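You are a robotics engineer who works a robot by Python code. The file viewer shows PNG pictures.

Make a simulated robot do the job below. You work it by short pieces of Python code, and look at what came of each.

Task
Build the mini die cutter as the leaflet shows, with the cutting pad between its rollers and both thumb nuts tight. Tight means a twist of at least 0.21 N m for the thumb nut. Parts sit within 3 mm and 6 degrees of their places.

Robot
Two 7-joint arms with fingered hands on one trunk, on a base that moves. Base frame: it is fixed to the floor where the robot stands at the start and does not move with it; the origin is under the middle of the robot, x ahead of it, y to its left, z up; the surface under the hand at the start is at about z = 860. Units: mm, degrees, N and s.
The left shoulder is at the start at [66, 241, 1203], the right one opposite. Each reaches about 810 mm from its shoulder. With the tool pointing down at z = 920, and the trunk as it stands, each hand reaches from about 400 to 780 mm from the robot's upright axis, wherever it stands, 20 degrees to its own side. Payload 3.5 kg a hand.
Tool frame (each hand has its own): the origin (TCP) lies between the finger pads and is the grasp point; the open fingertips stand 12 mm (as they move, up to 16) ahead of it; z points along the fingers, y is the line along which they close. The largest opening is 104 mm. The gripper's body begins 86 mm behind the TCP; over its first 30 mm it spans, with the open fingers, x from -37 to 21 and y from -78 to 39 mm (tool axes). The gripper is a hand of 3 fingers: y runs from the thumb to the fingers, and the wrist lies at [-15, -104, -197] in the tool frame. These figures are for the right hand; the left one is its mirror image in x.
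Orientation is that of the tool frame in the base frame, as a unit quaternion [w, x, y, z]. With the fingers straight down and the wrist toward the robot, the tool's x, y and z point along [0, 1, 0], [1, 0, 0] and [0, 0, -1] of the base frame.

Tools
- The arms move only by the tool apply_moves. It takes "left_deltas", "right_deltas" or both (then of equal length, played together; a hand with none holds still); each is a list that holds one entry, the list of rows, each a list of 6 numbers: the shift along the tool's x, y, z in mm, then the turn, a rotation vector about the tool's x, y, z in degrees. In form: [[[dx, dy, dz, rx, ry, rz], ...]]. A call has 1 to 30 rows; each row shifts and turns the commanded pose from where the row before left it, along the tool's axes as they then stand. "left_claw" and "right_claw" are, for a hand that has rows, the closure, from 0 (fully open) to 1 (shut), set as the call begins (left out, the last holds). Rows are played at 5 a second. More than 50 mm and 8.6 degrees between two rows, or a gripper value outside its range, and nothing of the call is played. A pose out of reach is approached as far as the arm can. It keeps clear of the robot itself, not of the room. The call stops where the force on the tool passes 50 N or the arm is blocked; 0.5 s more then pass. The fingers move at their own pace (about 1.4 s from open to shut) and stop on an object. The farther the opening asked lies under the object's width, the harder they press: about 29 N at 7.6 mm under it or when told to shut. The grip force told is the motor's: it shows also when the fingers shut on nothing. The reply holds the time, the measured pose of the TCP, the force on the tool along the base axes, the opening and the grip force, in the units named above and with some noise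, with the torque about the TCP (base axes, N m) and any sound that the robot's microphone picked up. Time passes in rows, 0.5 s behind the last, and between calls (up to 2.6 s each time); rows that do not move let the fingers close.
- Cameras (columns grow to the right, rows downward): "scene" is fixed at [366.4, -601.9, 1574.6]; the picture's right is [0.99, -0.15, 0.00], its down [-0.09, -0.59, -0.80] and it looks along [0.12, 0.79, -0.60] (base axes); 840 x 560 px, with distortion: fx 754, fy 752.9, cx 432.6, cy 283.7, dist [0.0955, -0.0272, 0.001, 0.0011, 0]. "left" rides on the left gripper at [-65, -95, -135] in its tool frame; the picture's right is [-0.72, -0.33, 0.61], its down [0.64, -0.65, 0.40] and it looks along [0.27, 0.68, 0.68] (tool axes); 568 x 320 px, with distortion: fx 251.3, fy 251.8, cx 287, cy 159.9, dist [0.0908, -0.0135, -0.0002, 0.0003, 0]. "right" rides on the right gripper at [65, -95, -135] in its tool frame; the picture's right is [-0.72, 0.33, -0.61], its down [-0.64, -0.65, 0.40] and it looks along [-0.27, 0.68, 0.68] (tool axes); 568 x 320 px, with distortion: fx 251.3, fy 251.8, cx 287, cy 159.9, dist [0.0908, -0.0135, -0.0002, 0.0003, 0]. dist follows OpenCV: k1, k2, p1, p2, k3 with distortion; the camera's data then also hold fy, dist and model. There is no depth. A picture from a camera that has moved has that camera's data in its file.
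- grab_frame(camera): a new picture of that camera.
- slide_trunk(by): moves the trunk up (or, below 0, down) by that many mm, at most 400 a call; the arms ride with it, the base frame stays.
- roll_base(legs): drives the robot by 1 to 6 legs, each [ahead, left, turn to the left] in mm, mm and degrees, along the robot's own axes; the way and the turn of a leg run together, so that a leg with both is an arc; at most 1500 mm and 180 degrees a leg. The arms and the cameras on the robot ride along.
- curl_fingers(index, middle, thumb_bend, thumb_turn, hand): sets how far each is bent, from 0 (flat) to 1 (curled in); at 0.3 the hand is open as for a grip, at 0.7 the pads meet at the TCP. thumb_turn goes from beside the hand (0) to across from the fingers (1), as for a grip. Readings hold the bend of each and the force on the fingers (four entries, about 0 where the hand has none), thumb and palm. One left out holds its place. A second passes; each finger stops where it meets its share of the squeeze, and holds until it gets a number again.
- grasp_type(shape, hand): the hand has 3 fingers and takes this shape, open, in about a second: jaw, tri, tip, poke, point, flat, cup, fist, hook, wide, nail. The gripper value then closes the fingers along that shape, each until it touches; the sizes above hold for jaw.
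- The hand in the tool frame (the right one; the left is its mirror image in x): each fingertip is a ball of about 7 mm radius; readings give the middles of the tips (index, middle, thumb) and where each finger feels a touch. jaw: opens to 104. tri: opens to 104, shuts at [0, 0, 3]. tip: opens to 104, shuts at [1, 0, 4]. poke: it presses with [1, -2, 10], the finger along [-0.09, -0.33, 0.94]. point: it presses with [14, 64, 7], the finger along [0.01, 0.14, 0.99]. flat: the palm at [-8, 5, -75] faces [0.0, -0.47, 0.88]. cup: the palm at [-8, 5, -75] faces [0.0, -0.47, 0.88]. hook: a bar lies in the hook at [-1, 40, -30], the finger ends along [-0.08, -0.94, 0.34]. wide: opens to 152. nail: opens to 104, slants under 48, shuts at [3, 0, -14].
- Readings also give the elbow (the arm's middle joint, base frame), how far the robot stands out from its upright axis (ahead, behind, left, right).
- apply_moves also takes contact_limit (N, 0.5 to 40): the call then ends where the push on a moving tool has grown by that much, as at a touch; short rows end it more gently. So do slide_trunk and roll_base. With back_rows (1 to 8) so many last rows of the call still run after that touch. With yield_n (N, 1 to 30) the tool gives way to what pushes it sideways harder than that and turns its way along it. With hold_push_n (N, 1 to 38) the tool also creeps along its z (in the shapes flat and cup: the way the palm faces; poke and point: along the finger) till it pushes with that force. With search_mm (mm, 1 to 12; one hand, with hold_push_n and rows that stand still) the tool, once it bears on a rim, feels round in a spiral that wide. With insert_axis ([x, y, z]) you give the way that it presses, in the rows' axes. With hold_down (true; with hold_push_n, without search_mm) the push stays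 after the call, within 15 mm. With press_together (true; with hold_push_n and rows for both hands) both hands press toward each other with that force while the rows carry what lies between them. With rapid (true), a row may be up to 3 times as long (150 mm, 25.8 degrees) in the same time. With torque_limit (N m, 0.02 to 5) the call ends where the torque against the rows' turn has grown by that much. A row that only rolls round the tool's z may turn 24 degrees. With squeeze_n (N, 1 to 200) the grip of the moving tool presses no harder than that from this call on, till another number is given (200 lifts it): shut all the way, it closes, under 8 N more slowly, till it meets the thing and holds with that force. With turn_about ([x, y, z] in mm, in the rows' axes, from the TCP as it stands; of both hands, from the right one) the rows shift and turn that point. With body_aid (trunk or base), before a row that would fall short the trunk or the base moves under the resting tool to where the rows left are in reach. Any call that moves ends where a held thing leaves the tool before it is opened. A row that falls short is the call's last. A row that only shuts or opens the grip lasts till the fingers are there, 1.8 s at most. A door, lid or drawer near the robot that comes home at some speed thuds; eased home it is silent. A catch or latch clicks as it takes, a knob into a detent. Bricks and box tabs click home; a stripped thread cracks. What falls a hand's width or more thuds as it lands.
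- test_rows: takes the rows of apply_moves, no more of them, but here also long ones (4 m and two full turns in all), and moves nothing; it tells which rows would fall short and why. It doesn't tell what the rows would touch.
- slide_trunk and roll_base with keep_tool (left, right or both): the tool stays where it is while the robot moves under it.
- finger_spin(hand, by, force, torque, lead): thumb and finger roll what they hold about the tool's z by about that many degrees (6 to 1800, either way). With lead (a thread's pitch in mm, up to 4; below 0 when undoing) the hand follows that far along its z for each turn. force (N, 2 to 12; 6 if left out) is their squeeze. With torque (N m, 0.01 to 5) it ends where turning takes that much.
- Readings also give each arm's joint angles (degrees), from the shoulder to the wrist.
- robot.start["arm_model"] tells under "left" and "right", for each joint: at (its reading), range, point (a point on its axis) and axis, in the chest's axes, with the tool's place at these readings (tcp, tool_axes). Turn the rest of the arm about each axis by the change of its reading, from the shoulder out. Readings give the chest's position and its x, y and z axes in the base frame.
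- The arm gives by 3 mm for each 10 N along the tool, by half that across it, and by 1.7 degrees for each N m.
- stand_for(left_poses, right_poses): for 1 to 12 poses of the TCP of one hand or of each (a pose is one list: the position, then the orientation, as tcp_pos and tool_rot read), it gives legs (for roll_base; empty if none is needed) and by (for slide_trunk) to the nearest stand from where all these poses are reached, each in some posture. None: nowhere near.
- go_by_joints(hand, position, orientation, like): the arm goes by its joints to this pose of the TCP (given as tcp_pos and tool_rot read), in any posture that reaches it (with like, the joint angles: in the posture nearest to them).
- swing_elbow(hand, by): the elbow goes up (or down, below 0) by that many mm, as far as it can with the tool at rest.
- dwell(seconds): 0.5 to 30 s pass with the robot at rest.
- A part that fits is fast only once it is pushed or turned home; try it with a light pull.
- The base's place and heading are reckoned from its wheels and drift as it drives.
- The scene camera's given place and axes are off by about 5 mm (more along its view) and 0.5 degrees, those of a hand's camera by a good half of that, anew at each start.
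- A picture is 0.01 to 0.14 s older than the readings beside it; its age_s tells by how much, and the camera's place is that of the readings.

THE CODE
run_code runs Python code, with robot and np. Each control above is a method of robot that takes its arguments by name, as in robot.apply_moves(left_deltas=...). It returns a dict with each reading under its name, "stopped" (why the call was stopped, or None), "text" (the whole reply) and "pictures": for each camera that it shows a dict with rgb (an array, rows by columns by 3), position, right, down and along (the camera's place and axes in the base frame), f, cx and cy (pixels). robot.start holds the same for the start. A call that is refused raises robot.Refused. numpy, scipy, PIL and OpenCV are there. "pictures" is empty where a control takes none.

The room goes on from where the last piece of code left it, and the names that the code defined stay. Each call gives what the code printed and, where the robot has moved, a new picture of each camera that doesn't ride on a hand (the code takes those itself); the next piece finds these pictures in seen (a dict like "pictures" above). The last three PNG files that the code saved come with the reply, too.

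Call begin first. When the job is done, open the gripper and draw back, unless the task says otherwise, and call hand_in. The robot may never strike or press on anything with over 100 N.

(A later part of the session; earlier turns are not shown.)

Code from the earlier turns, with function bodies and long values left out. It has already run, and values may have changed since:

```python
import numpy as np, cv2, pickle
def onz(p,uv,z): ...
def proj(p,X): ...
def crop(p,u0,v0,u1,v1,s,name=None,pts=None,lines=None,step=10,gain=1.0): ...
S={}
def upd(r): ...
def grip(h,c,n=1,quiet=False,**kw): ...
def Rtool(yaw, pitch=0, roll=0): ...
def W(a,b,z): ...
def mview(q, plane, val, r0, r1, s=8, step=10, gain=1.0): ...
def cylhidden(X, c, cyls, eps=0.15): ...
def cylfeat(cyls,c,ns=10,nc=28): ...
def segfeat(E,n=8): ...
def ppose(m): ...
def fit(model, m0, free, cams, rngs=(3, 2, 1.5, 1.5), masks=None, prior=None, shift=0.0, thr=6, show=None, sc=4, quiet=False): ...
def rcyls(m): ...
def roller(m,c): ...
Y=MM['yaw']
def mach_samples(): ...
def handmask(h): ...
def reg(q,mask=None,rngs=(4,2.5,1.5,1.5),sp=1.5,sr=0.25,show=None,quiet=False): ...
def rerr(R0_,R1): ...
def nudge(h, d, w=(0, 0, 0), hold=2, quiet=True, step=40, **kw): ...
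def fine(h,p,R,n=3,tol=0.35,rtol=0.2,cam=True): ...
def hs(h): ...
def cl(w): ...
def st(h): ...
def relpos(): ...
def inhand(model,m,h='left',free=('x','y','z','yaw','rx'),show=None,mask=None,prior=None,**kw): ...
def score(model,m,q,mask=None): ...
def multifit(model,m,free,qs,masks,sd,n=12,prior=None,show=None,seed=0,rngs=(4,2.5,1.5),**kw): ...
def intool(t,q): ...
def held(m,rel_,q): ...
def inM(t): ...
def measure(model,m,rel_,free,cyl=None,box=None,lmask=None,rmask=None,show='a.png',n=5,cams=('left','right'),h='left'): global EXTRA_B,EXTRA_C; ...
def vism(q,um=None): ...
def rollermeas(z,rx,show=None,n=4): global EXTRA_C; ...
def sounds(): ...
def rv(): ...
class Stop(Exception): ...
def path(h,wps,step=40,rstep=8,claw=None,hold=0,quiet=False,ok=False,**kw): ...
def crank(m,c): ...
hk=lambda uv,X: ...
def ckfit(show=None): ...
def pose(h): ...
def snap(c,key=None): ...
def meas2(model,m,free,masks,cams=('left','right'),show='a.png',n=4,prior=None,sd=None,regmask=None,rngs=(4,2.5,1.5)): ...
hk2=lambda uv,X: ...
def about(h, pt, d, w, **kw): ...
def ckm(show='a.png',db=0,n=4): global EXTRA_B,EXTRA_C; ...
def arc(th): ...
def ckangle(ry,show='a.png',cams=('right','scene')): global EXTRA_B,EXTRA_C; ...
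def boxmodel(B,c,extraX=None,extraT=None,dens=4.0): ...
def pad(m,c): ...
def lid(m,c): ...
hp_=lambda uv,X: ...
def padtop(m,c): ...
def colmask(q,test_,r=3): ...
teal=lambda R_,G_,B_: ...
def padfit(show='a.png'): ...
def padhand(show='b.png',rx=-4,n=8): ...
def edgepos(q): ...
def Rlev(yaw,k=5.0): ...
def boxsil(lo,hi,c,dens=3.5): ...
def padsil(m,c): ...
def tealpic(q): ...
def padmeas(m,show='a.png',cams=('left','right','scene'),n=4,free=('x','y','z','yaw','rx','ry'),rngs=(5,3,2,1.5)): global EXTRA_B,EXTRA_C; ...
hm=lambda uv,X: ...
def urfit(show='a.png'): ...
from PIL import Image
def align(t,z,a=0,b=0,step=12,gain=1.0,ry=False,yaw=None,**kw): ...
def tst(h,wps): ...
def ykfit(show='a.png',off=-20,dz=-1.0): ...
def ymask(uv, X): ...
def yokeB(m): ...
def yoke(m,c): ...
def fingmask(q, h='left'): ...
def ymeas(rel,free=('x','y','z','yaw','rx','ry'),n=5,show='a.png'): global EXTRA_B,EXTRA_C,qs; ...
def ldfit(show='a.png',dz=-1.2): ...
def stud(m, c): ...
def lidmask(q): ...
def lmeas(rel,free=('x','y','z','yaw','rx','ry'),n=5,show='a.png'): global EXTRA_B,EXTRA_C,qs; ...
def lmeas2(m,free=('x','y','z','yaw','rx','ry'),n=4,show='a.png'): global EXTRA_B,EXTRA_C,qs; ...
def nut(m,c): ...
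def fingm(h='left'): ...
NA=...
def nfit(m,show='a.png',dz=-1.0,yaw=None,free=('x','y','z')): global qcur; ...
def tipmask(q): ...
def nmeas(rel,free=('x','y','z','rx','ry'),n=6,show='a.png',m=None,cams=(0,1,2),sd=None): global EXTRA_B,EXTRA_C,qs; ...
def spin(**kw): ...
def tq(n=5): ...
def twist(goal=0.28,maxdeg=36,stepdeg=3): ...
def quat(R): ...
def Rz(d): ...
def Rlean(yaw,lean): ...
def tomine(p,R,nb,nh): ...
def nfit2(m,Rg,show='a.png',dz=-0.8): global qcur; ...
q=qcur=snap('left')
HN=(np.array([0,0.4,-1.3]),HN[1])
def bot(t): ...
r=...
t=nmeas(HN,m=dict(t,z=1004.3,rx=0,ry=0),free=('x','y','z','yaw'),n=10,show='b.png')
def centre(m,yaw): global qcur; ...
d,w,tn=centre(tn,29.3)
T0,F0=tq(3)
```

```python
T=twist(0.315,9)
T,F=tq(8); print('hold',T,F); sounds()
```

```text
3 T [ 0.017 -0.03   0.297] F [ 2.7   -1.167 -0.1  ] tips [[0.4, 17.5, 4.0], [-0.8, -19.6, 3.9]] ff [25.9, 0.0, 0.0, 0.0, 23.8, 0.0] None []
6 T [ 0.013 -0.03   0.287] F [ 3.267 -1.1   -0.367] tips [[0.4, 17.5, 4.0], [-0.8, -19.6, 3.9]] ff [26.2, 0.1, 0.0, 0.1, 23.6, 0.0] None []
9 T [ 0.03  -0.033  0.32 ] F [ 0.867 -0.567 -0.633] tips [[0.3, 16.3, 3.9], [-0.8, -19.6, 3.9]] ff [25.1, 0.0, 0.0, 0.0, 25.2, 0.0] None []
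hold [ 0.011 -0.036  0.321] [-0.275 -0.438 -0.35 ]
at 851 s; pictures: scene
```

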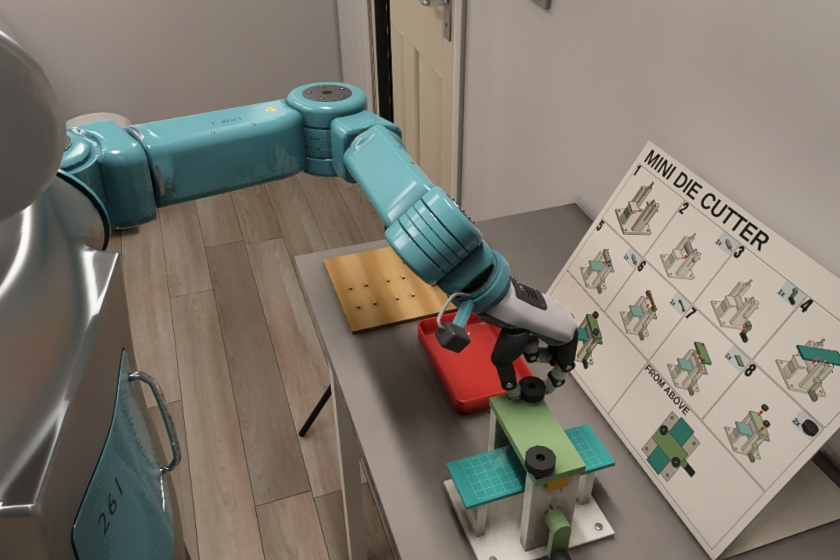

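```python
r=upd(robot.apply_moves(left_deltas=[[[0,0,0,0,0,-1.5],[0.]*6]]))
grip('left',cl(45),2)
d,w,tB=centre(tn,0)
nudge('left',[0,0,40],step=8,hold=0,contact_limit=4)
pa=W(-16.4,-44.9,1003)
path('left',[(pa+[0,0,40],Rtool(10,0)),(pa+[0,0,17],Rtool(10,0))],step=15,hold=2,contact_limit=3)
mA=dict(NA,x=pa[0],y=pa[1],z=1004.2,yaw=10.2)
d,w,tn=centre(mA,10)
nudge('left',[d[0],d[1],d[2]+5],w,step=4,hold=2,contact_limit=3)
d,w,tn=centre(tn,10)
nudge('left',d,step=2,hold=2,contact_limit=3,quiet=False)
d,w,tn=centre(tn,10)
```

```text
left t 853.9 stop: None pos [ 555.8  -44.5 1002.4] y [0.998, 0.069, 0.003] z [0.003, -0.003, -1.0] F [-0.5, 0.4, -0.3] T [-0.02, 0.01, 0.02] open 45.2 gf 0.0
   > left joints allow a turn about the tool's z of: [170.0, -140.0]
score 0.92
  cam 0 44 med 0.12 []
{'x': (555.06, 0.32), 'y': (-42.84, 0.19), 'z': (1004.08, 0.45), 'yaw': (29.23, 1.72)}
[-0.965 -0.811  0.862] [ 0.11   0.156 -3.905]
left t 861.4 stop: None pos [ 539.2 -141.  1019.4] y [0.985, 0.17, -0.002] z [-0.001, -0.002, -1.0] F [-0.6, -0.5, -0.2] T [0.0, 0.01, 0.0] open 45.2 gf 0.1
   > left joints allow a turn about the tool's z of: [160.0, -100.0]
score 0.85
  cam 0 42 med 0.1 []
{'x': (539.4, 0.32), 'y': (-138.38, 0.25), 'z': (1005.28, 0.53), 'yaw': (9.68, 1.97)}
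[  0.288   2.817 -17.17 ] [ 0.064 -0.043  0.314]
score 0.9
  cam 0 39 med 0.1 []
{'x': (538.06, 0.29), 'y': (-136.87, 0.23), 'z': (1004.71, 0.45), 'yaw': (9.65, 1.8)}
[ 0.021  0.171 -4.781] [-0.018 -0.098 -0.212]
left t 864.0 stop: None pos [ 538.9 -138.9 1003.4] y [0.984, 0.178, 0.0] z [0.0, 0.0, -1.0] F [0.3, -0.9, -0.2] T [-0.03, 0.02, 0.0] open 45.2 gf 0.1
   > left joints allow a turn about the tool's z of: [160.0, -100.0]
score 0.78
  cam 0 37 med 0.11 []
{'x': (538.72, 0.31), 'y': (-138.19, 0.24), 'z': (1004.82, 0.46), 'yaw': (9.24, 1.99)}
[-0.585 -0.246 -0.445] [ 0.061 -0.034 -0.129]
at 864 s; pictures: scene, a.png
```

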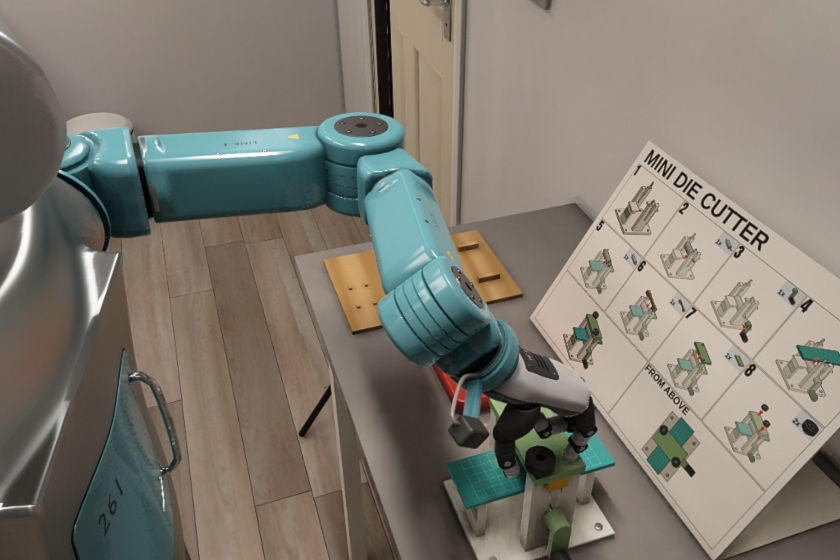

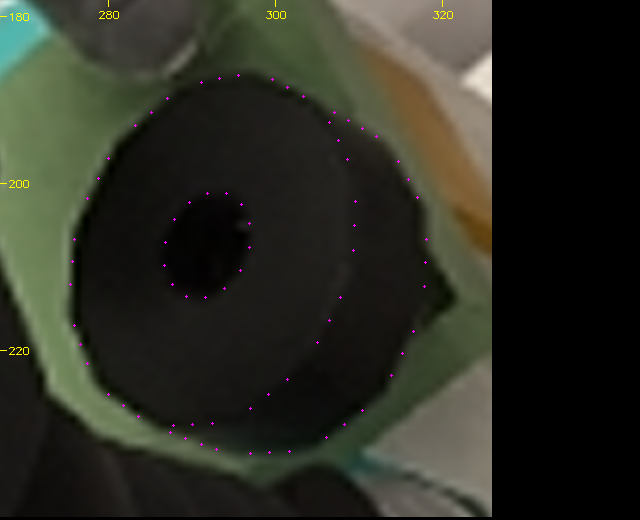

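```python
nudge('left',d*0.6+[0,0,-0.3],hold=1)
grip('left',1.0,2,squeeze_n=25)
T,F=tq(3); print('gripped',T,F)
T=twist(0.28,12,stepdeg=2)
T,F=tq(6); print('hold',T,F); sounds()
r=upd(robot.apply_moves(left_deltas=[[[0,0,0,0,0,-1.5],[0.]*6]]))
grip('left',cl(45),2)
d,w,tn=centre(tn,0)
```

```text
left t 866.5 stop: None pos [ 538.7 -136.1 1001.8] y [0.984, 0.18, 0.0] z [0.0, 0.0, -1.0] F [0.6, 3.6, 1.1] T [0.01, -0.05, -0.01] open 21.3 gf 24.9
   > left joints allow a turn about the tool's z of: [170.0, -100.0]
gripped [ 0.007 -0.057  0.023] [-0.4    3.333  1.067]
2 T [ 0.02  -0.05   0.083] F [-1.467  5.4    0.267] tips [[0.4, 17.3, 3.3], [-0.1, -18.8, 1.8]] ff [23.9, 0.0, 0.0, 0.1, 22.3, 0.0] None []
4 T [ 0.04  -0.047  0.073] F [-1.3    5.833  1.033] tips [[0.4, 17.3, 3.3], [-0.8, -19.1, 1.9]] ff [26.1, 0.0, 0.1, 0.0, 23.1, 0.0] None []
6 T [ 0.02  -0.047  0.037] F [-0.4    3.433  0.933] tips [[0.4, 17.3, 3.3], [-1.2, -20.4, 2.4]] ff [26.2, 0.1, 0.0, 0.0, 23.3, 0.1] None []
8 T [ 0.01  -0.037  0.02 ] F [0.3   2.867 0.033] tips [[0.4, 17.3, 3.3], [-0.1, -19.7, 2.1]] ff [23.7, 0.0, 0.1, 0.0, 22.4, 0.1] None []
10 T [ 0.023 -0.067  0.05 ] F [ 2.7    0.533 -0.033] tips [[0.4, 17.3, 3.3], [-1.1, -18.7, 1.9]] ff [24.7, 0.0, 0.0, 0.0, 21.6, 0.0] None []
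12 T [ 0.023 -0.063  0.07 ] F [0.433 1.8   0.433] tips [[0.4, 17.3, 3.3], [-1.1, -18.7, 1.9]] ff [22.5, 0.0, 0.0, 0.0, 21.9, 0.0] None []
hold [-0.003 -0.033  0.073] [0.267 1.45  0.1  ]
left t 881.8 stop: None pos [ 537.7 -138.2 1001.2] y [1.0, -0.006, 0.004] z [0.004, 0.001, -1.0] F [-0.2, -1.2, -0.1] T [0.0, 0.0, -0.01] open 47.0 gf 0.0
   > left joints allow a turn about the tool's z of: [150.0, -110.0]
score 0.82
  cam 0 40 med 0.14 []
{'x': (537.62, 0.35), 'y': (-137.74, 0.19), 'z': (1005.07, 0.47), 'yaw': (37.56, 2.52)}
[-0.081 -0.491  1.293] [-0.041  0.141  0.327]
at 882 s; pictures: scene, a.png
```

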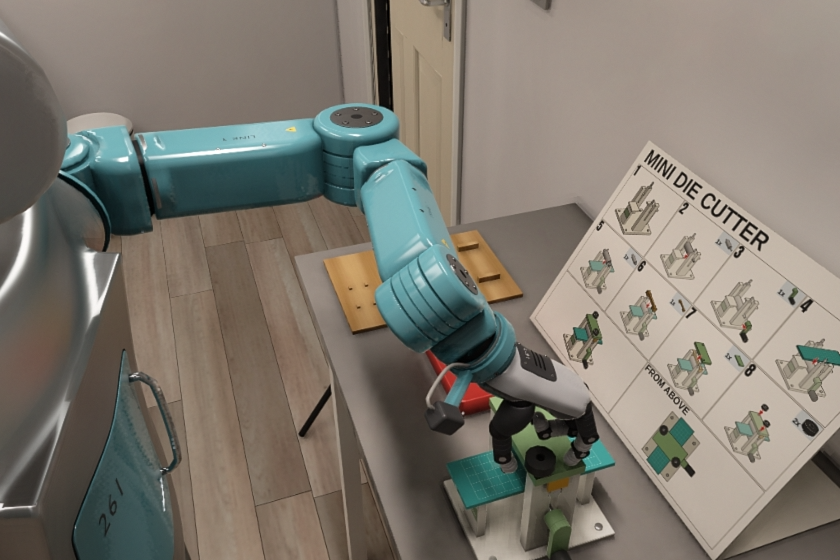

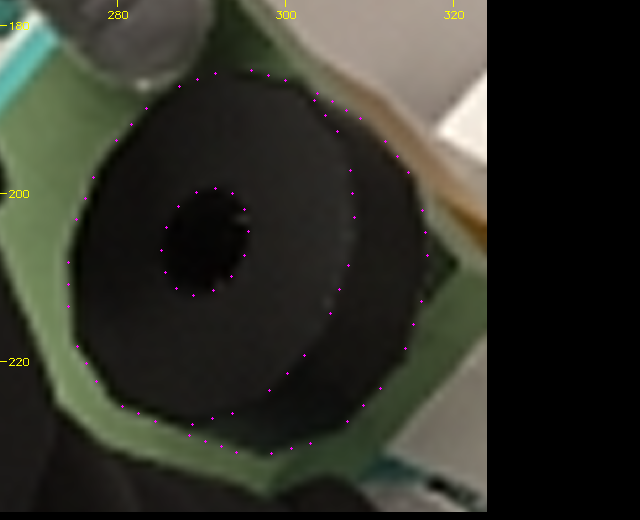

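```python
import dis
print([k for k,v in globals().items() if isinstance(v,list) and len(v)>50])
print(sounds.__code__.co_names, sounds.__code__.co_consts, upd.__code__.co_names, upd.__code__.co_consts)
q=qcur=snap('left'); qs_=snap('scene')
crop(q,268,180,322,236,16,'b.png',gain=2.6); crop(qs_,518,440,562,484,20,'c.png',gain=2.2)
for y0 in range(0,30,3):
    tt=fit(nut,dict(tn,yaw=y0),['x','y','z'],[q],masks=[fingm()],prior=dict(z=0.5),rngs=(1.5,1.2)); print(y0,round(score(nut,tt,q,fingm()),3))
```

```text
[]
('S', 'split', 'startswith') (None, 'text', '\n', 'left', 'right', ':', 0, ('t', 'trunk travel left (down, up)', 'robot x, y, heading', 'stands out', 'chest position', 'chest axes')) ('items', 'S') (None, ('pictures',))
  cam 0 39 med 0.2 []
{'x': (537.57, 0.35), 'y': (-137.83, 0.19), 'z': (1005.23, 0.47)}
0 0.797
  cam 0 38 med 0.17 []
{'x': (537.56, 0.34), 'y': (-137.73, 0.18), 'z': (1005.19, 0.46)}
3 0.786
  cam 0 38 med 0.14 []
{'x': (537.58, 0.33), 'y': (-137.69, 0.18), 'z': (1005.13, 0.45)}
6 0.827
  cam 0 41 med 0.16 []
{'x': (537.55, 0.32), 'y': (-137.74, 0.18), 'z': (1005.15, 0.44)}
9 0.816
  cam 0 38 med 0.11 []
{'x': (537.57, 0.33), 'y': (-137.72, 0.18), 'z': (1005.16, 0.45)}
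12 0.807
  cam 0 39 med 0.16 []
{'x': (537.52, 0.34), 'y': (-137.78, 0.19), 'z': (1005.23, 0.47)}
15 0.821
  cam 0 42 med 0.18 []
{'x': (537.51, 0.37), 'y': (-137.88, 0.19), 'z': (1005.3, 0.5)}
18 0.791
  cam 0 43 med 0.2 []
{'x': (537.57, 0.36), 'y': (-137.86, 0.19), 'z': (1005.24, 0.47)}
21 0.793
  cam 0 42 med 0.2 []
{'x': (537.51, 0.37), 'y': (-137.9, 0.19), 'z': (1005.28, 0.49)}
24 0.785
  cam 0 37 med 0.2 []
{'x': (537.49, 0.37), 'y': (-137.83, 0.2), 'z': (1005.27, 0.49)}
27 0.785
at 882 s; pictures: b.png, c.png
```

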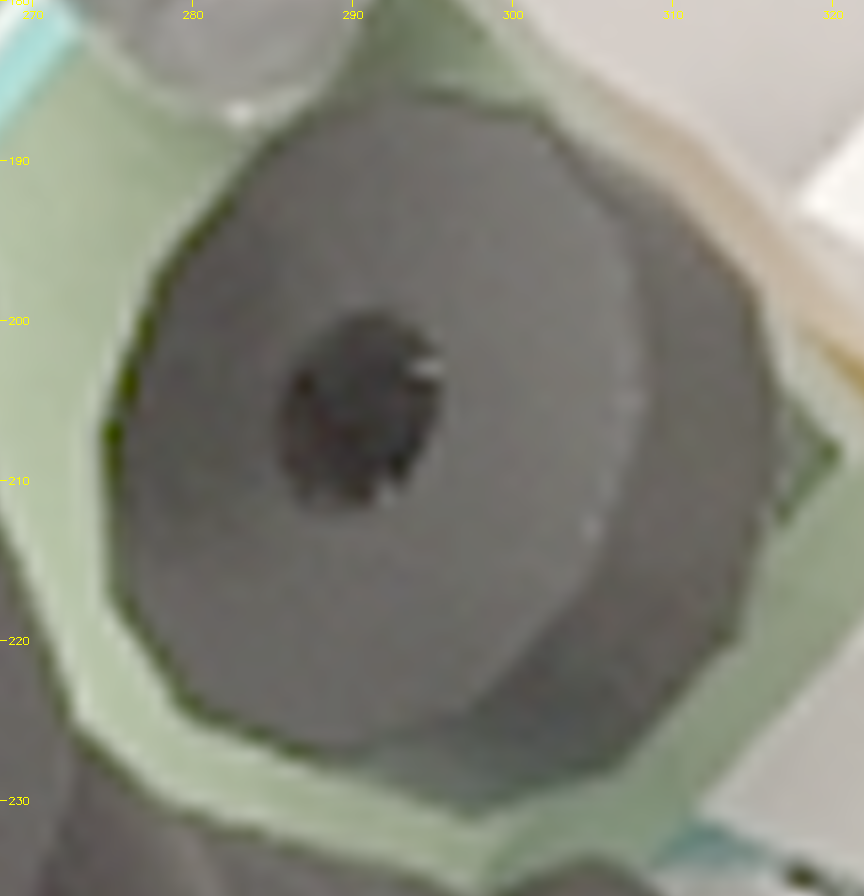

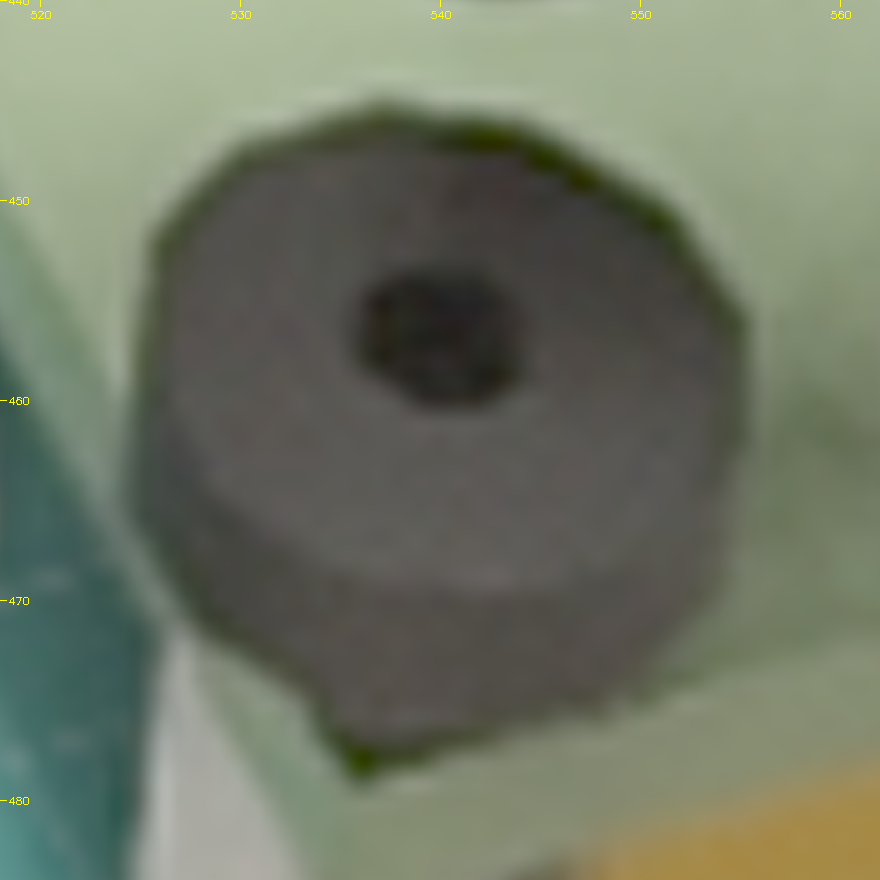

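```python
c=np.array([tn['x'],tn['y']])
an=[]
for uv,z in [((301.4,186.9),0),((278.3,196.3),0),((274.4,207.5),0),((275,217.5),0),((279.6,224.5),0),((315.3,198.4),10.7),((313.9,219.7),10.7),((306.1,228.1),10.7),((297.4,231.1),10.7)]:
    p=onz(q,uv,tn['z']-z)[:2]-c; an.append((np.degrees(np.arctan2(p[1],p[0]))-15)%30)
print('flat normal mod 30',np.round(an,1))
an=[]
for uv in [(537.4,445),(530,447.7),(525.8,452.3),(544.2,446.2),(551.5,450.3),(555.3,456.2)]:
    p=onz(qs_,uv,1004.1)[:2]-W(-16.4,-44.9,0)[:2]; an.append((np.degrees(np.arctan2(p[1],p[0]))-15)%30)
print('scene',np.round(an,1))
print(S['text'])
```

```text
flat normal mod 30 [ 9.5  8.9 12.9 12.8 10.9 11.1 11.7 10.7 12.1]
scene [10.9 12.8 11.8 15.8 13.8 13.4]
t: 881.8
left_tcp_pos: [537.7, -138.2, 1001.2]
left_tool_rot: [0.001, 0.709, 0.705, 0.002]
left_ft_force: [-0.2, -1.2, -0.1]
left_mean force: [0.02, -0.11, 0.31]
left_ft_torque: [0.0, 0.0, -0.01]
left_opening: 47.0
left_grasp_force: 0.0
left_shape: tip
left_bend: [0.52, 0.93, 0.52, 1.0]
left_finger forces: [0.1, 0.1, 0.0, 0.1, 0.0, 0.0]
left_fingertips: [[-0.1, 30.3, 4.0], [8.6, -3.4, -47.6], [-0.3, -29.8, 3.3]]
left_joint angles: [95.1, 17.0, -87.6, 104.9, 51.1, -90.3, 86.5]
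left_elbow: [395.3, 152.3, 1189.6]
right_tcp_pos: [520.3, -328.9, 1005.8]
right_tool_rot: [0.168, 0.342, 0.831, 0.405]
right_ft_force: [0.4, 0.6, -0.7]
right_mean force: [0.13, -0.13, -0.15]
right_ft_torque: [0.0, 0.01, -0.01]
right_opening: 9.4
right_grasp_force: 0.0
right_shape: jaw
right_bend: [0.66, 0.66, 0.66, 1.0]
right_finger forces: [0.1, 0.0, 0.0, 0.0, 0.1, 0.0]
right_fingertips: [[6.0, 12.5, 4.4], [-11.6, 12.3, 4.1], [0.0, -13.0, 3.0]]
right_joint angles: [52.2, 74.8, -72.0, 121.1, -103.2, -15.3, 170.0]
right_elbow: [181.8, -671.0, 1130.6]
left joints allow a turn about the tool's z of: [150.0, -110.0]
trunk travel left (down, up): [-298.0, 456.0]
robot x, y, heading: [28.6, -149.2, 0.1]
stands out: [561.0, 240.0, 353.0, 593.0]
chest position: [77.5, -147.9, 1203.5]
chest axes: [[0.9915, 0.0018, -0.1298], [-0.0018, 1.0, 0.0], [0.1298, 0.0002, 0.9915]]
at 882 s; pictures: none, as the robot has not moved
```

```python
nudge('left',[0,0,1.5],[0,0,11.3],hold=2,step=3)
t=nmeas(HN,m=dict(mA,yaw=11),free=('x','y','z','yaw'),n=6,show='b.png')
d,w,tn=centre(dict(tn,yaw=11),11)
hs('left')
```

```text
in frame: a -16.40 b -44.90 z 1004.20 yaw -0.12 rx 0.00 ry 0.00
reg n 93 med 0.09 [ 0.628 -0.572 -1.562 -0.03  -0.045  0.242] shift at machine (a,b,z) [-0.965 -1.6    0.646]
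reg n 131 med 0.22 [ 2.097  0.274  0.303  0.044  0.077 -0.032] shift at machine (a,b,z) [ 0.497 -1.491  0.794]
reg n 128 med 0.17 [-0.001  0.161  0.207  0.006  0.002  0.017] shift at machine (a,b,z) [ 0.025  0.023 -0.282]
code34:8: RuntimeWarning: Mean of empty slice.
  return float((ok*np.exp(-0.5*(np.linalg.norm(e-uv,axis=1)/0.6)**2))[use].mean())
numpy/_core/_methods.py:144: RuntimeWarning: invalid value encountered in scalar divide
  ret = ret.dtype.type(ret / rcount)
score 0.76
  cam 0 25 med 0.16 []
  cam 1 40 med 0.26 []
  cam 2 35 med 0.15 []
{'x': (537.64, 0.09), 'y': (-138.97, 0.11), 'z': (1004.53, 0.08), 'yaw': (40.63, 2.49)}
in frame: a -16.57 b -44.87 z 1004.53 yaw 29.51 rx 0.00 ry 0.00
in tool [-1.751 -1.428 -0.605] rot [ 0.053  0.032 29.653]
score 0.81
  cam 0 38 med 0.14 []
{'x': (537.68, 0.29), 'y': (-137.85, 0.23), 'z': (1004.78, 0.45), 'yaw': (7.75, 1.86)}
[-1.025 -0.864 -0.445] [0.034 0.051 0.024]
  tips [[-0.1, 30.3, 4.0], [8.6, -3.4, -47.6], [-0.3, -29.8, 3.3]] ff [0.0, 0.1, 0.0, 0.0, 0.0, 0.1] open 46.8 gf 0.1 F [-0.3, 0.1, -0.2] T [0.0, -0.01, 0.0] q [94.8, 13.2, -86.9, 101.9, 51.0, -98.0, 95.8]
at 883 s; pictures: scene, b.png, a.png
```

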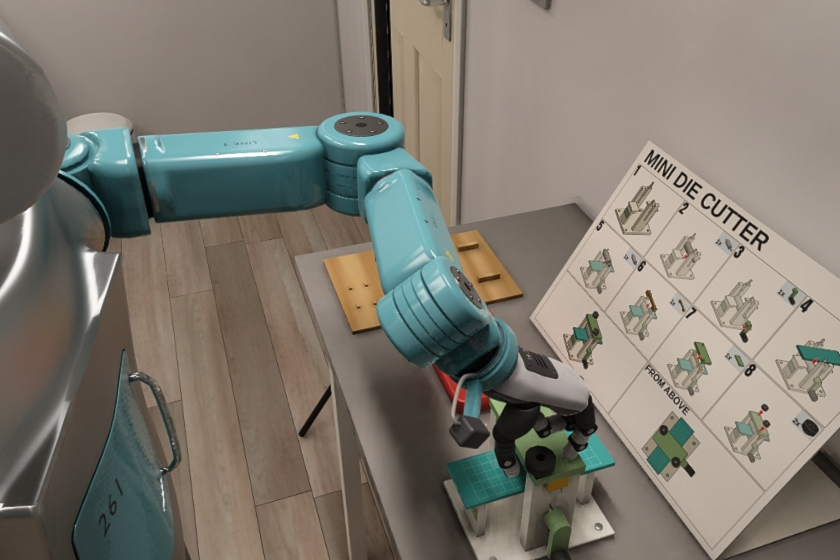

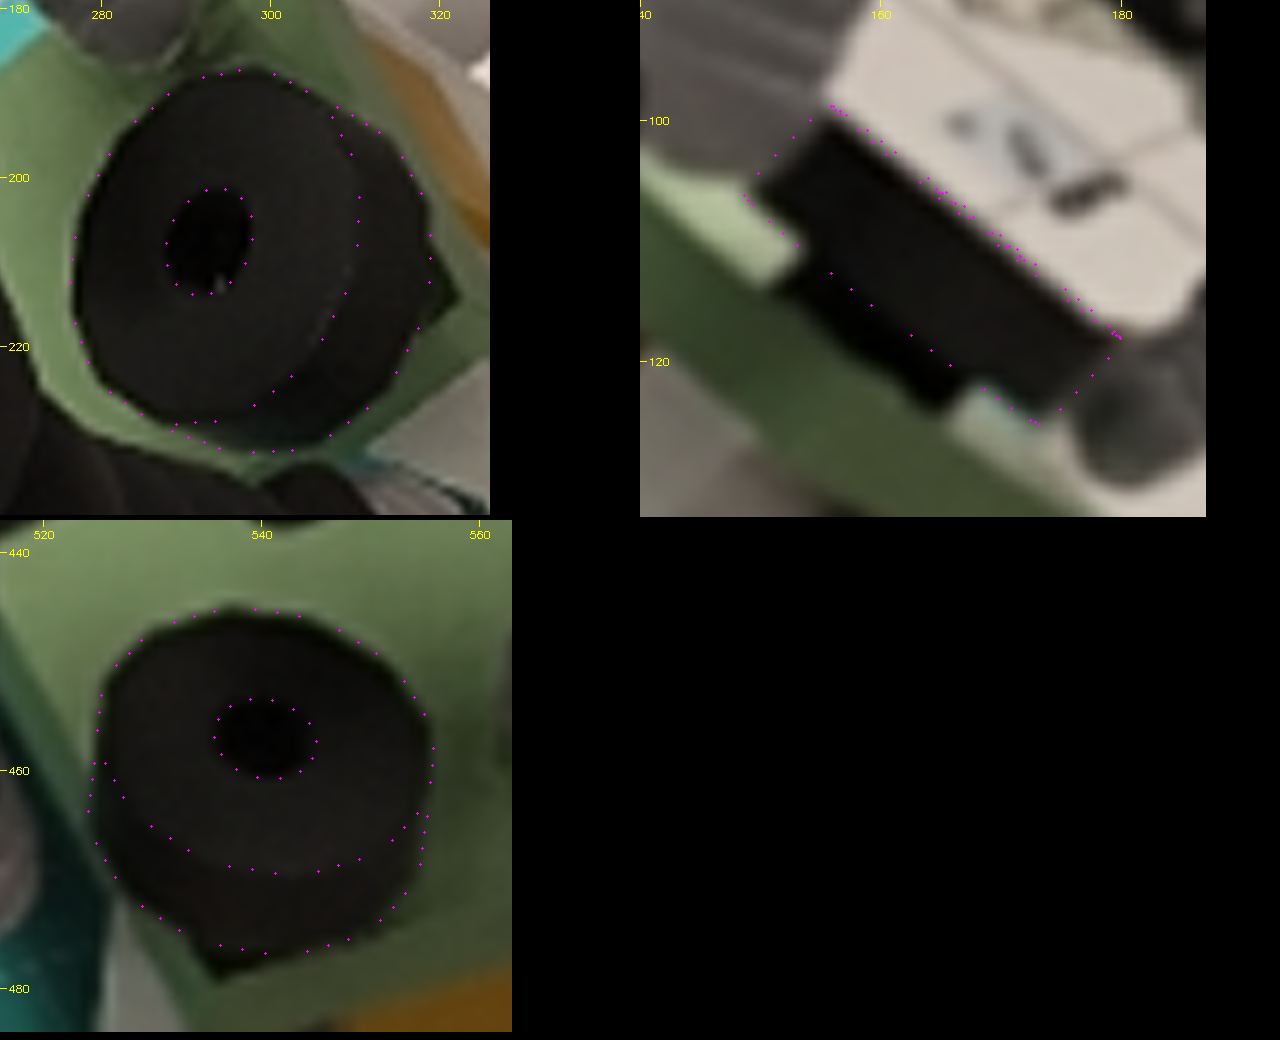

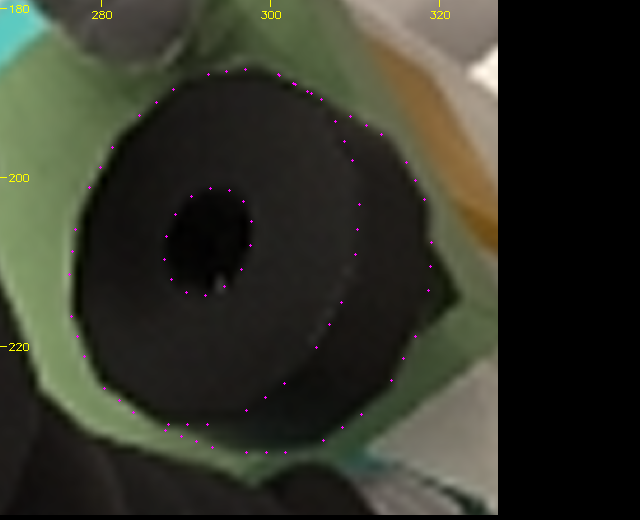

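```python
from scipy.ndimage import map_coordinates
from scipy.optimize import least_squares
def nutang(c3,a0=45,a1=140,n=3):
    g=np.mean([snap('scene')['rgb'].astype(float)[...,1] for i in range(n)],0); qq=snap('scene')
    th=np.radians(np.arange(a0,a1,1.5)); rr=np.linspace(11.5,18.5,71); R_=[]
    for a in th:
        X=c3+np.stack([rr*np.cos(a),rr*np.sin(a),0*rr],1); uv=proj(qq,X); v=map_coordinates(g,[uv[:,1],uv[:,0]],order=3)
        lo,hi=v[:8].mean(),v[-8:].mean(); m=(lo+hi)/2
        i=np.argmax(v>m); R_.append(rr[i-1]+(m-v[i-1])/(v[i]-v[i-1])*(rr[1]-rr[0]) if hi-lo>40 and i>0 else np.nan)
    R_=np.array(R_); ok=np.isfinite(R_); th=th[ok]; R_=R_[ok]
    A=np.stack([np.ones_like(th),np.cos(th),np.sin(th),np.cos(12*th),np.sin(12*th)],1); x=np.linalg.lstsq(A,R_,rcond=None)[0]
    return round((np.degrees(np.arctan2(x[4],x[3]))/12-15)%30,1),round(float(np.hypot(x[3],x[4])),2),int(ok.sum())
cA=W(-16.5,-44.9,1004.2)
print('before',nutang(cA),nutang(cA))
nudge('left',[-0.9,-0.6,-0.2],hold=2)
grip('left',1.0,2,squeeze_n=25); hs('left')
T,F=tq(3); print('gripped',T,F,nutang(cA))
for i in range(6):
    T=twist(0.29,3); print('   angle',nutang(cA))
    if T[2]>0.28: break
q=snap('left'); crop(q,255,165,335,245,10,'b.png',gain=2.2); qr=snap('right'); crop(qr,135,85,195,140,14,'c.png',gain=2)
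```

```text
before (np.float64(13.5), 0.2, 64) (np.float64(13.6), 0.2, 64)
left t 885.4 stop: None pos [ 537.8 -141.1 1003.1] y [0.983, 0.183, 0.001] z [0.002, -0.001, -1.0] F [-2.6, 1.7, 1.1] T [-0.05, -0.02, 0.03] open 25.2 gf 24.8
   > left joints allow a turn about the tool's z of: [170.0, -100.0]
  tips [[-4.7, 17.3, 3.3], [9.5, -3.8, -54.2], [1.0, -18.6, 1.6]] ff [19.3, 0.1, 0.0, 0.0, 21.5, 0.0] open 25.2 gf 24.8 F [-2.6, 1.7, 1.1] T [-0.05, -0.02, 0.03] q [94.7, 13.1, -87.0, 102.1, 50.9, -97.9, 95.8]
gripped [-0.037  0.007 -0.137] [-0.467 -1.933 -0.1  ] (np.float64(1.1), 0.2, 61)
3 T [-0.017  0.    -0.023] F [ 0.067 -3.033 -0.167] tips [[0.1, 18.1, 3.4], [-2.8, -17.9, 2.2]] ff [21.9, 0.1, 0.1, 0.1, 22.7, 0.0] None []
   angle (np.float64(29.8), 0.21, 63)
3 T [ 0.01 -0.03  0.23] F [-1.1   -0.133  0.333] tips [[-2.8, 18.1, 4.5], [-2.8, -17.9, 2.2]] ff [21.1, 0.0, 0.0, 0.0, 22.2, 0.0] None []
   angle (np.float64(28.7), 0.23, 64)
3 T [ 0.01  -0.02   0.173] F [ 0.9   -2.067 -0.067] tips [[0.0, 18.2, 2.3], [-2.3, -17.7, 2.2]] ff [22.4, 0.0, 0.0, 0.0, 21.9, 0.1] None []
   angle (np.float64(26.2), 0.24, 64)
3 T [ 0.007 -0.007  0.217] F [-0.167 -1.433 -0.033] tips [[-4.3, 17.4, 3.5], [1.5, -19.9, 1.8]] ff [21.5, 0.0, 0.0, 0.0, 21.9, 0.0] None []
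   angle (np.float64(19.7), 0.22, 64)
3 T [-0.013 -0.033  0.213] F [0.567 1.567 0.433] tips [[-3.8, 16.6, 4.9], [-0.9, -19.7, 3.2]] ff [22.7, 0.1, 0.0, 0.0, 22.0, 0.0] None []
   angle (np.float64(19.4), 0.2, 64)
3 T [ 0.043 -0.013  0.207] F [0.567 3.567 0.333] tips [[-4.1, 18.1, 4.4], [-2.9, -18.0, 2.4]] ff [23.8, 0.0, 0.0, 0.1, 23.1, 0.1] None []
   angle (np.float64(19.4), 0.2, 64)
at 900 s; pictures: scene, b.png, c.png
```

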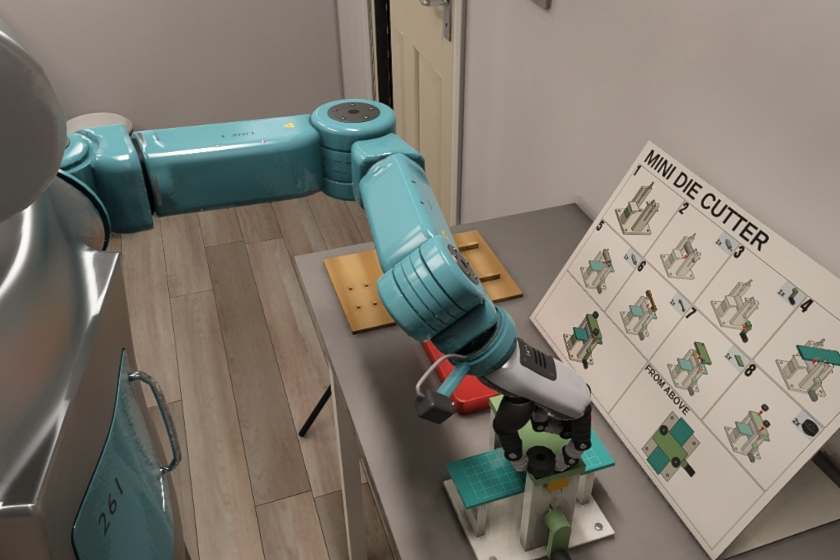

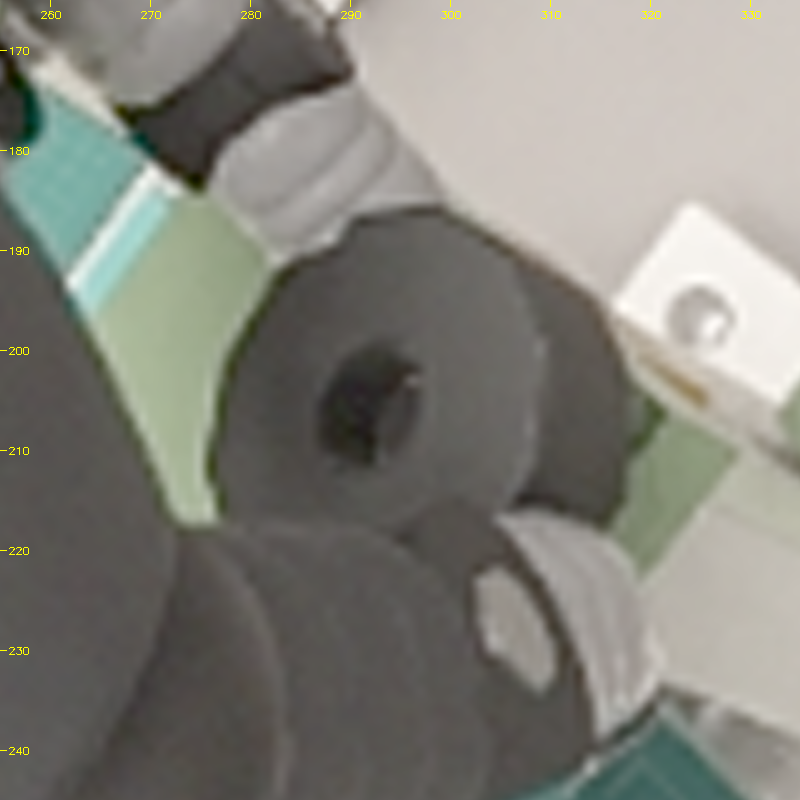

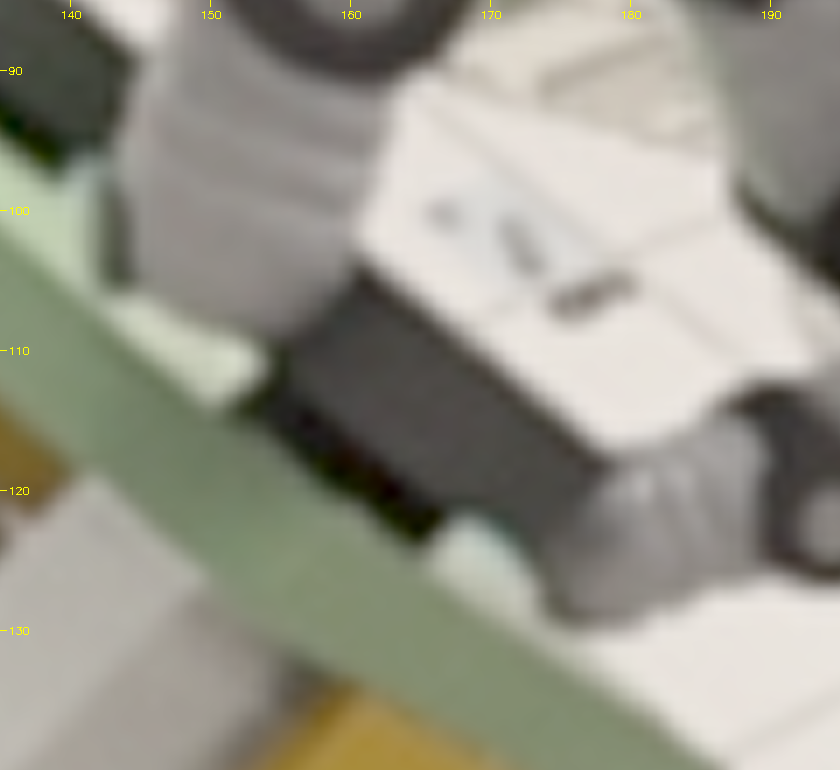

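```python
for i in range(8):
    r=upd(robot.apply_moves(left_deltas=[[[0.]*6]])); print(r['t'],r['left_ft_torque'],r['left_ft_force'],np.array(r['left_fingertips'])[[0,2]].tolist(),r['left_finger forces'],r['left_opening'],r['left_bend'])
print(nutang(cA)); print(r['text'][:900]); sounds()
```

```text
900.0 [0.01, -0.02, 0.21] [0.9, 3.4, 0.5] [[-4.1, 18.1, 4.4], [-2.7, -19.3, 3.2]] [23.4, 0.0, 0.1, 0.0, 22.7, 0.1] 23.7 [0.62, 1.0, 0.61, 1.0]
900.3 [0.02, -0.02, 0.21] [1.0, 3.9, 1.1] [[-4.1, 18.1, 4.4], [-2.7, -19.3, 3.2]] [23.3, 0.0, 0.1, 0.0, 22.7, 0.1] 23.7 [0.62, 1.0, 0.61, 1.0]
900.6 [0.01, 0.02, 0.22] [0.2, 2.8, 0.5] [[-4.1, 18.1, 4.4], [-2.7, -19.3, 3.2]] [23.4, 0.0, 0.1, 0.0, 22.7, 0.0] 23.7 [0.62, 1.0, 0.61, 1.0]
900.9 [0.0, 0.0, 0.19] [0.5, 4.3, -0.1] [[-4.1, 18.1, 4.4], [-2.7, -19.3, 3.2]] [23.3, 0.1, 0.0, 0.0, 22.7, 0.1] 23.7 [0.62, 1.0, 0.61, 1.0]
901.2 [0.01, -0.01, 0.2] [1.6, 4.2, 0.4] [[-4.1, 18.1, 4.4], [-2.7, -19.3, 3.2]] [23.2, 0.0, 0.0, 0.0, 22.7, 0.0] 23.7 [0.62, 1.0, 0.61, 1.0]
901.5 [0.0, 0.0, 0.19] [0.7, 2.7, 0.8] [[-4.1, 18.1, 4.4], [-2.7, -19.3, 3.2]] [23.2, 0.1, 0.0, 0.1, 22.7, 0.0] 23.7 [0.62, 1.0, 0.61, 1.0]
901.8 [0.04, -0.01, 0.21] [0.8, 4.2, 0.4] [[-4.1, 18.1, 4.4], [-2.7, -19.3, 3.2]] [23.1, 0.0, 0.0, 0.0, 22.7, 0.0] 23.7 [0.62, 1.0, 0.61, 1.0]
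902.1 [0.03, -0.03, 0.21] [0.4, 3.6, -0.1] [[-4.1, 18.1, 4.4], [-2.7, -19.3, 3.2]] [23.2, 0.0, 0.0, 0.0, 22.7, 0.0] 23.7 [0.62, 1.0, 0.61, 1.0]
(np.float64(19.4), 0.2, 64)
t: 902.1
left_tcp_pos: [538.9, -137.6, 1002.6]
left_tool_rot: [-0.002, 0.746, 0.666, 0.002]
left_ft_force: [0.4, 3.6, -0.1]
left_mean force: [0.91, 3.79, 0.77]
left_ft_torque: [0.03, -0.03, 0.21]
left_opening: 23.7
left_grasp_force: 25.4
left_shape: tip
left_bend: [0.62, 1.0, 0.61, 1.0]
left_finger forces: [23.2, 0.0, 0.0, 0.0, 22.7, 0.0]
left_fingertips: [[-4.1, 18.1, 4.4], [9.2, -3.3, -58.6], [-2.7, -19.3, 3.2]]
left_touch: [[-4.6, 13.8, 3.8], -, [-3.4, -14.1, 4.0]]
left_joint angles: [95.1, 18.9, -87.4, 105.7, 51.9, -86.3, 80.5]
left_elbow: [391.3, 162.6, 1191.6]
right_tcp_pos: [520.0, -326.8, 1006.5]
right_tool_rot: [0.168, 0.343, 0.831, 0.405]
right_ft_force: [-0.4, 0.3, -0.1]
right_mean force: [0.79, 0.11, -0.48]
right_ft_torque: [0.04, 0.01, 0.04]
right_opening: 9.4
right_grasp_force: 0.1
right_shape: jaw
right_bend: [0.66, 0.66, 0.66, 1.0]
right_finger forces: [0.0, 0.0, 0.0, 0.1
at 902 s; pictures: scene
```

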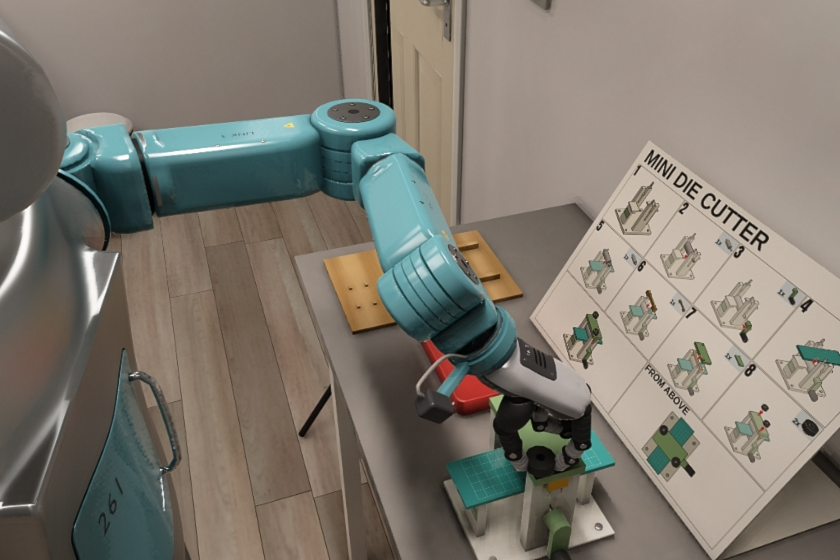

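```python
for i in range(6):
    T=twist(0.29,3); print('   angle',nutang(cA))
    if T[2]>0.29: break
T,F=tq(5); print('hold',T,F); sounds()
```

```text
3 T [0.02  0.013 0.247] F [-0.133  4.833  1.1  ] tips [[-4.1, 18.1, 4.4], [-4.2, -17.9, 3.5]] ff [23.1, 0.1, 0.0, 0.0, 23.0, 0.1] None []
   angle (np.float64(19.4), 0.2, 64)
3 T [0.037 0.007 0.24 ] F [ 2.5    4.533 -0.233] tips [[-3.3, 18.6, 4.0], [-5.6, -19.3, 3.2]] ff [24.6, 0.1, 0.1, 0.0, 22.5, 0.1] None []
   angle (np.float64(19.4), 0.19, 64)
3 T [ 0.013 -0.007  0.3  ] F [ 1.967  3.5   -0.033] tips [[-3.3, 18.6, 4.0], [-5.6, -19.3, 3.2]] ff [24.8, 0.1, 0.0, 0.0, 22.9, 0.0] None []
   angle (np.float64(17.1), 0.22, 64)
hold [ 0.008 -0.01   0.222] [ 2.34  1.   -0.28]
at 909 s; pictures: scene
```

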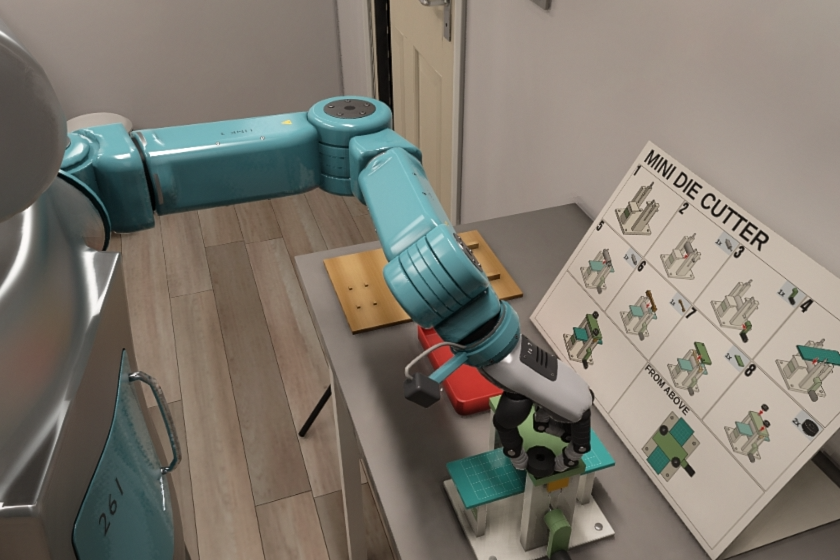

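```python
print('now',nutang(cA))
for i in range(4):
    T=twist(0.29,3); an=nutang(cA); print('   angle',an)
    if an[0]<14.5 or T[2]>0.36: break
sounds()
```

```text
now (np.float64(17.2), 0.22, 64)
3 T [ 0.003 -0.02   0.293] F [2.9   0.867 0.333] tips [[-1.7, 18.4, 2.4], [-0.3, -18.2, 2.9]] ff [25.1, 0.1, 0.1, 0.0, 22.8, 0.1] None []
   angle (np.float64(13.0), 0.16, 64)
at 911 s; pictures: scene
```

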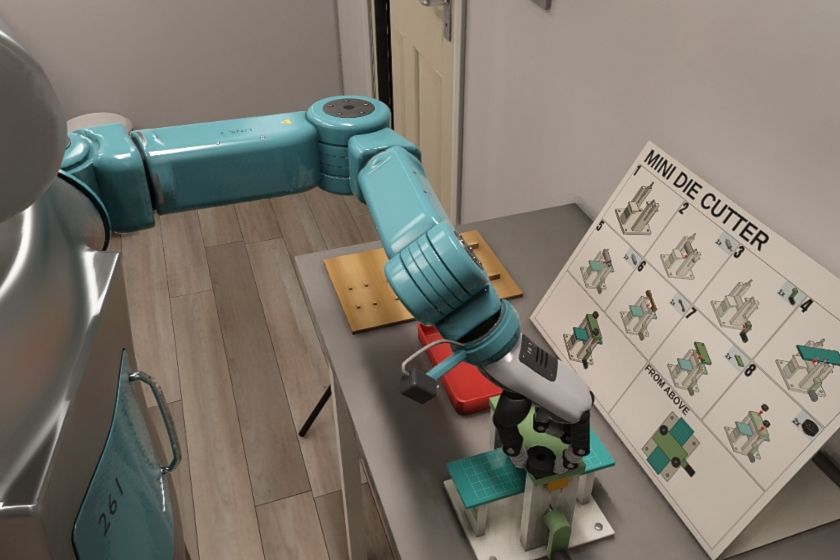

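```python
T,F=tq(4); print('hold',T,F,nutang(cA))
grip('left',cl(48),2); print('released',nutang(cA))
nudge('left',[0,0,55],step=8,hold=0,contact_limit=4,quiet=False)
path('left',[(W(-70,20,1085),Rtool(Y,0))],step=25,hold=2)
print('after',nutang(cA,30,170))
cB=W(17.5,45.5,1004.2); print('nut B',nutang(cB,60,130), 'fit earlier',tB['yaw'])
q=snap('left','fin1'); Image.fromarray(q['rgb']).resize((1136,640),Image.BICUBIC).save('a.png')
qr=snap('right','fin1r'); Image.fromarray(qr['rgb']).resize((1136,640),Image.BICUBIC).save('b.png')
```

```text
hold [ 0.002 -0.015  0.295] [2.525 0.95  0.225] (np.float64(12.8), 0.16, 64)
left t 913.6 stop: None pos [ 538.6 -140.3 1003.4] y [0.947, -0.322, -0.005] z [-0.003, 0.005, -1.0] F [-0.2, 0.3, 0.4] T [0.02, 0.01, -0.01] open 47.8 gf 0.1
   > left joints allow a turn about the tool's z of: [140.0, -130.0]
released (np.float64(13.8), 0.2, 64)
left t 916.3 stop: None pos [ 537.  -141.2 1060.4] y [0.947, -0.322, -0.003] z [-0.002, 0.003, -1.0] F [0.3, 0.8, -0.3] T [0.01, -0.01, 0.03] open 47.8 gf 0.0
   > left joints allow a turn about the tool's z of: [130.0, -120.0]
left t 917.8 stop: None pos [ 474.9  -87.  1083.3] y [0.982, 0.191, 0.004] z [0.004, -0.001, -1.0] F [0.3, 0.8, -0.4] T [-0.01, 0.01, -0.03] open 47.8 gf 0.0
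   > left joints allow a turn about the tool's z of: [240.0, -120.0]
after (np.float64(12.9), 0.18, 94)
nut B (np.float64(4.5), 4.63, 8) fit earlier 29.227578666699003
at 918 s; pictures: scene, a.png, b.png
```

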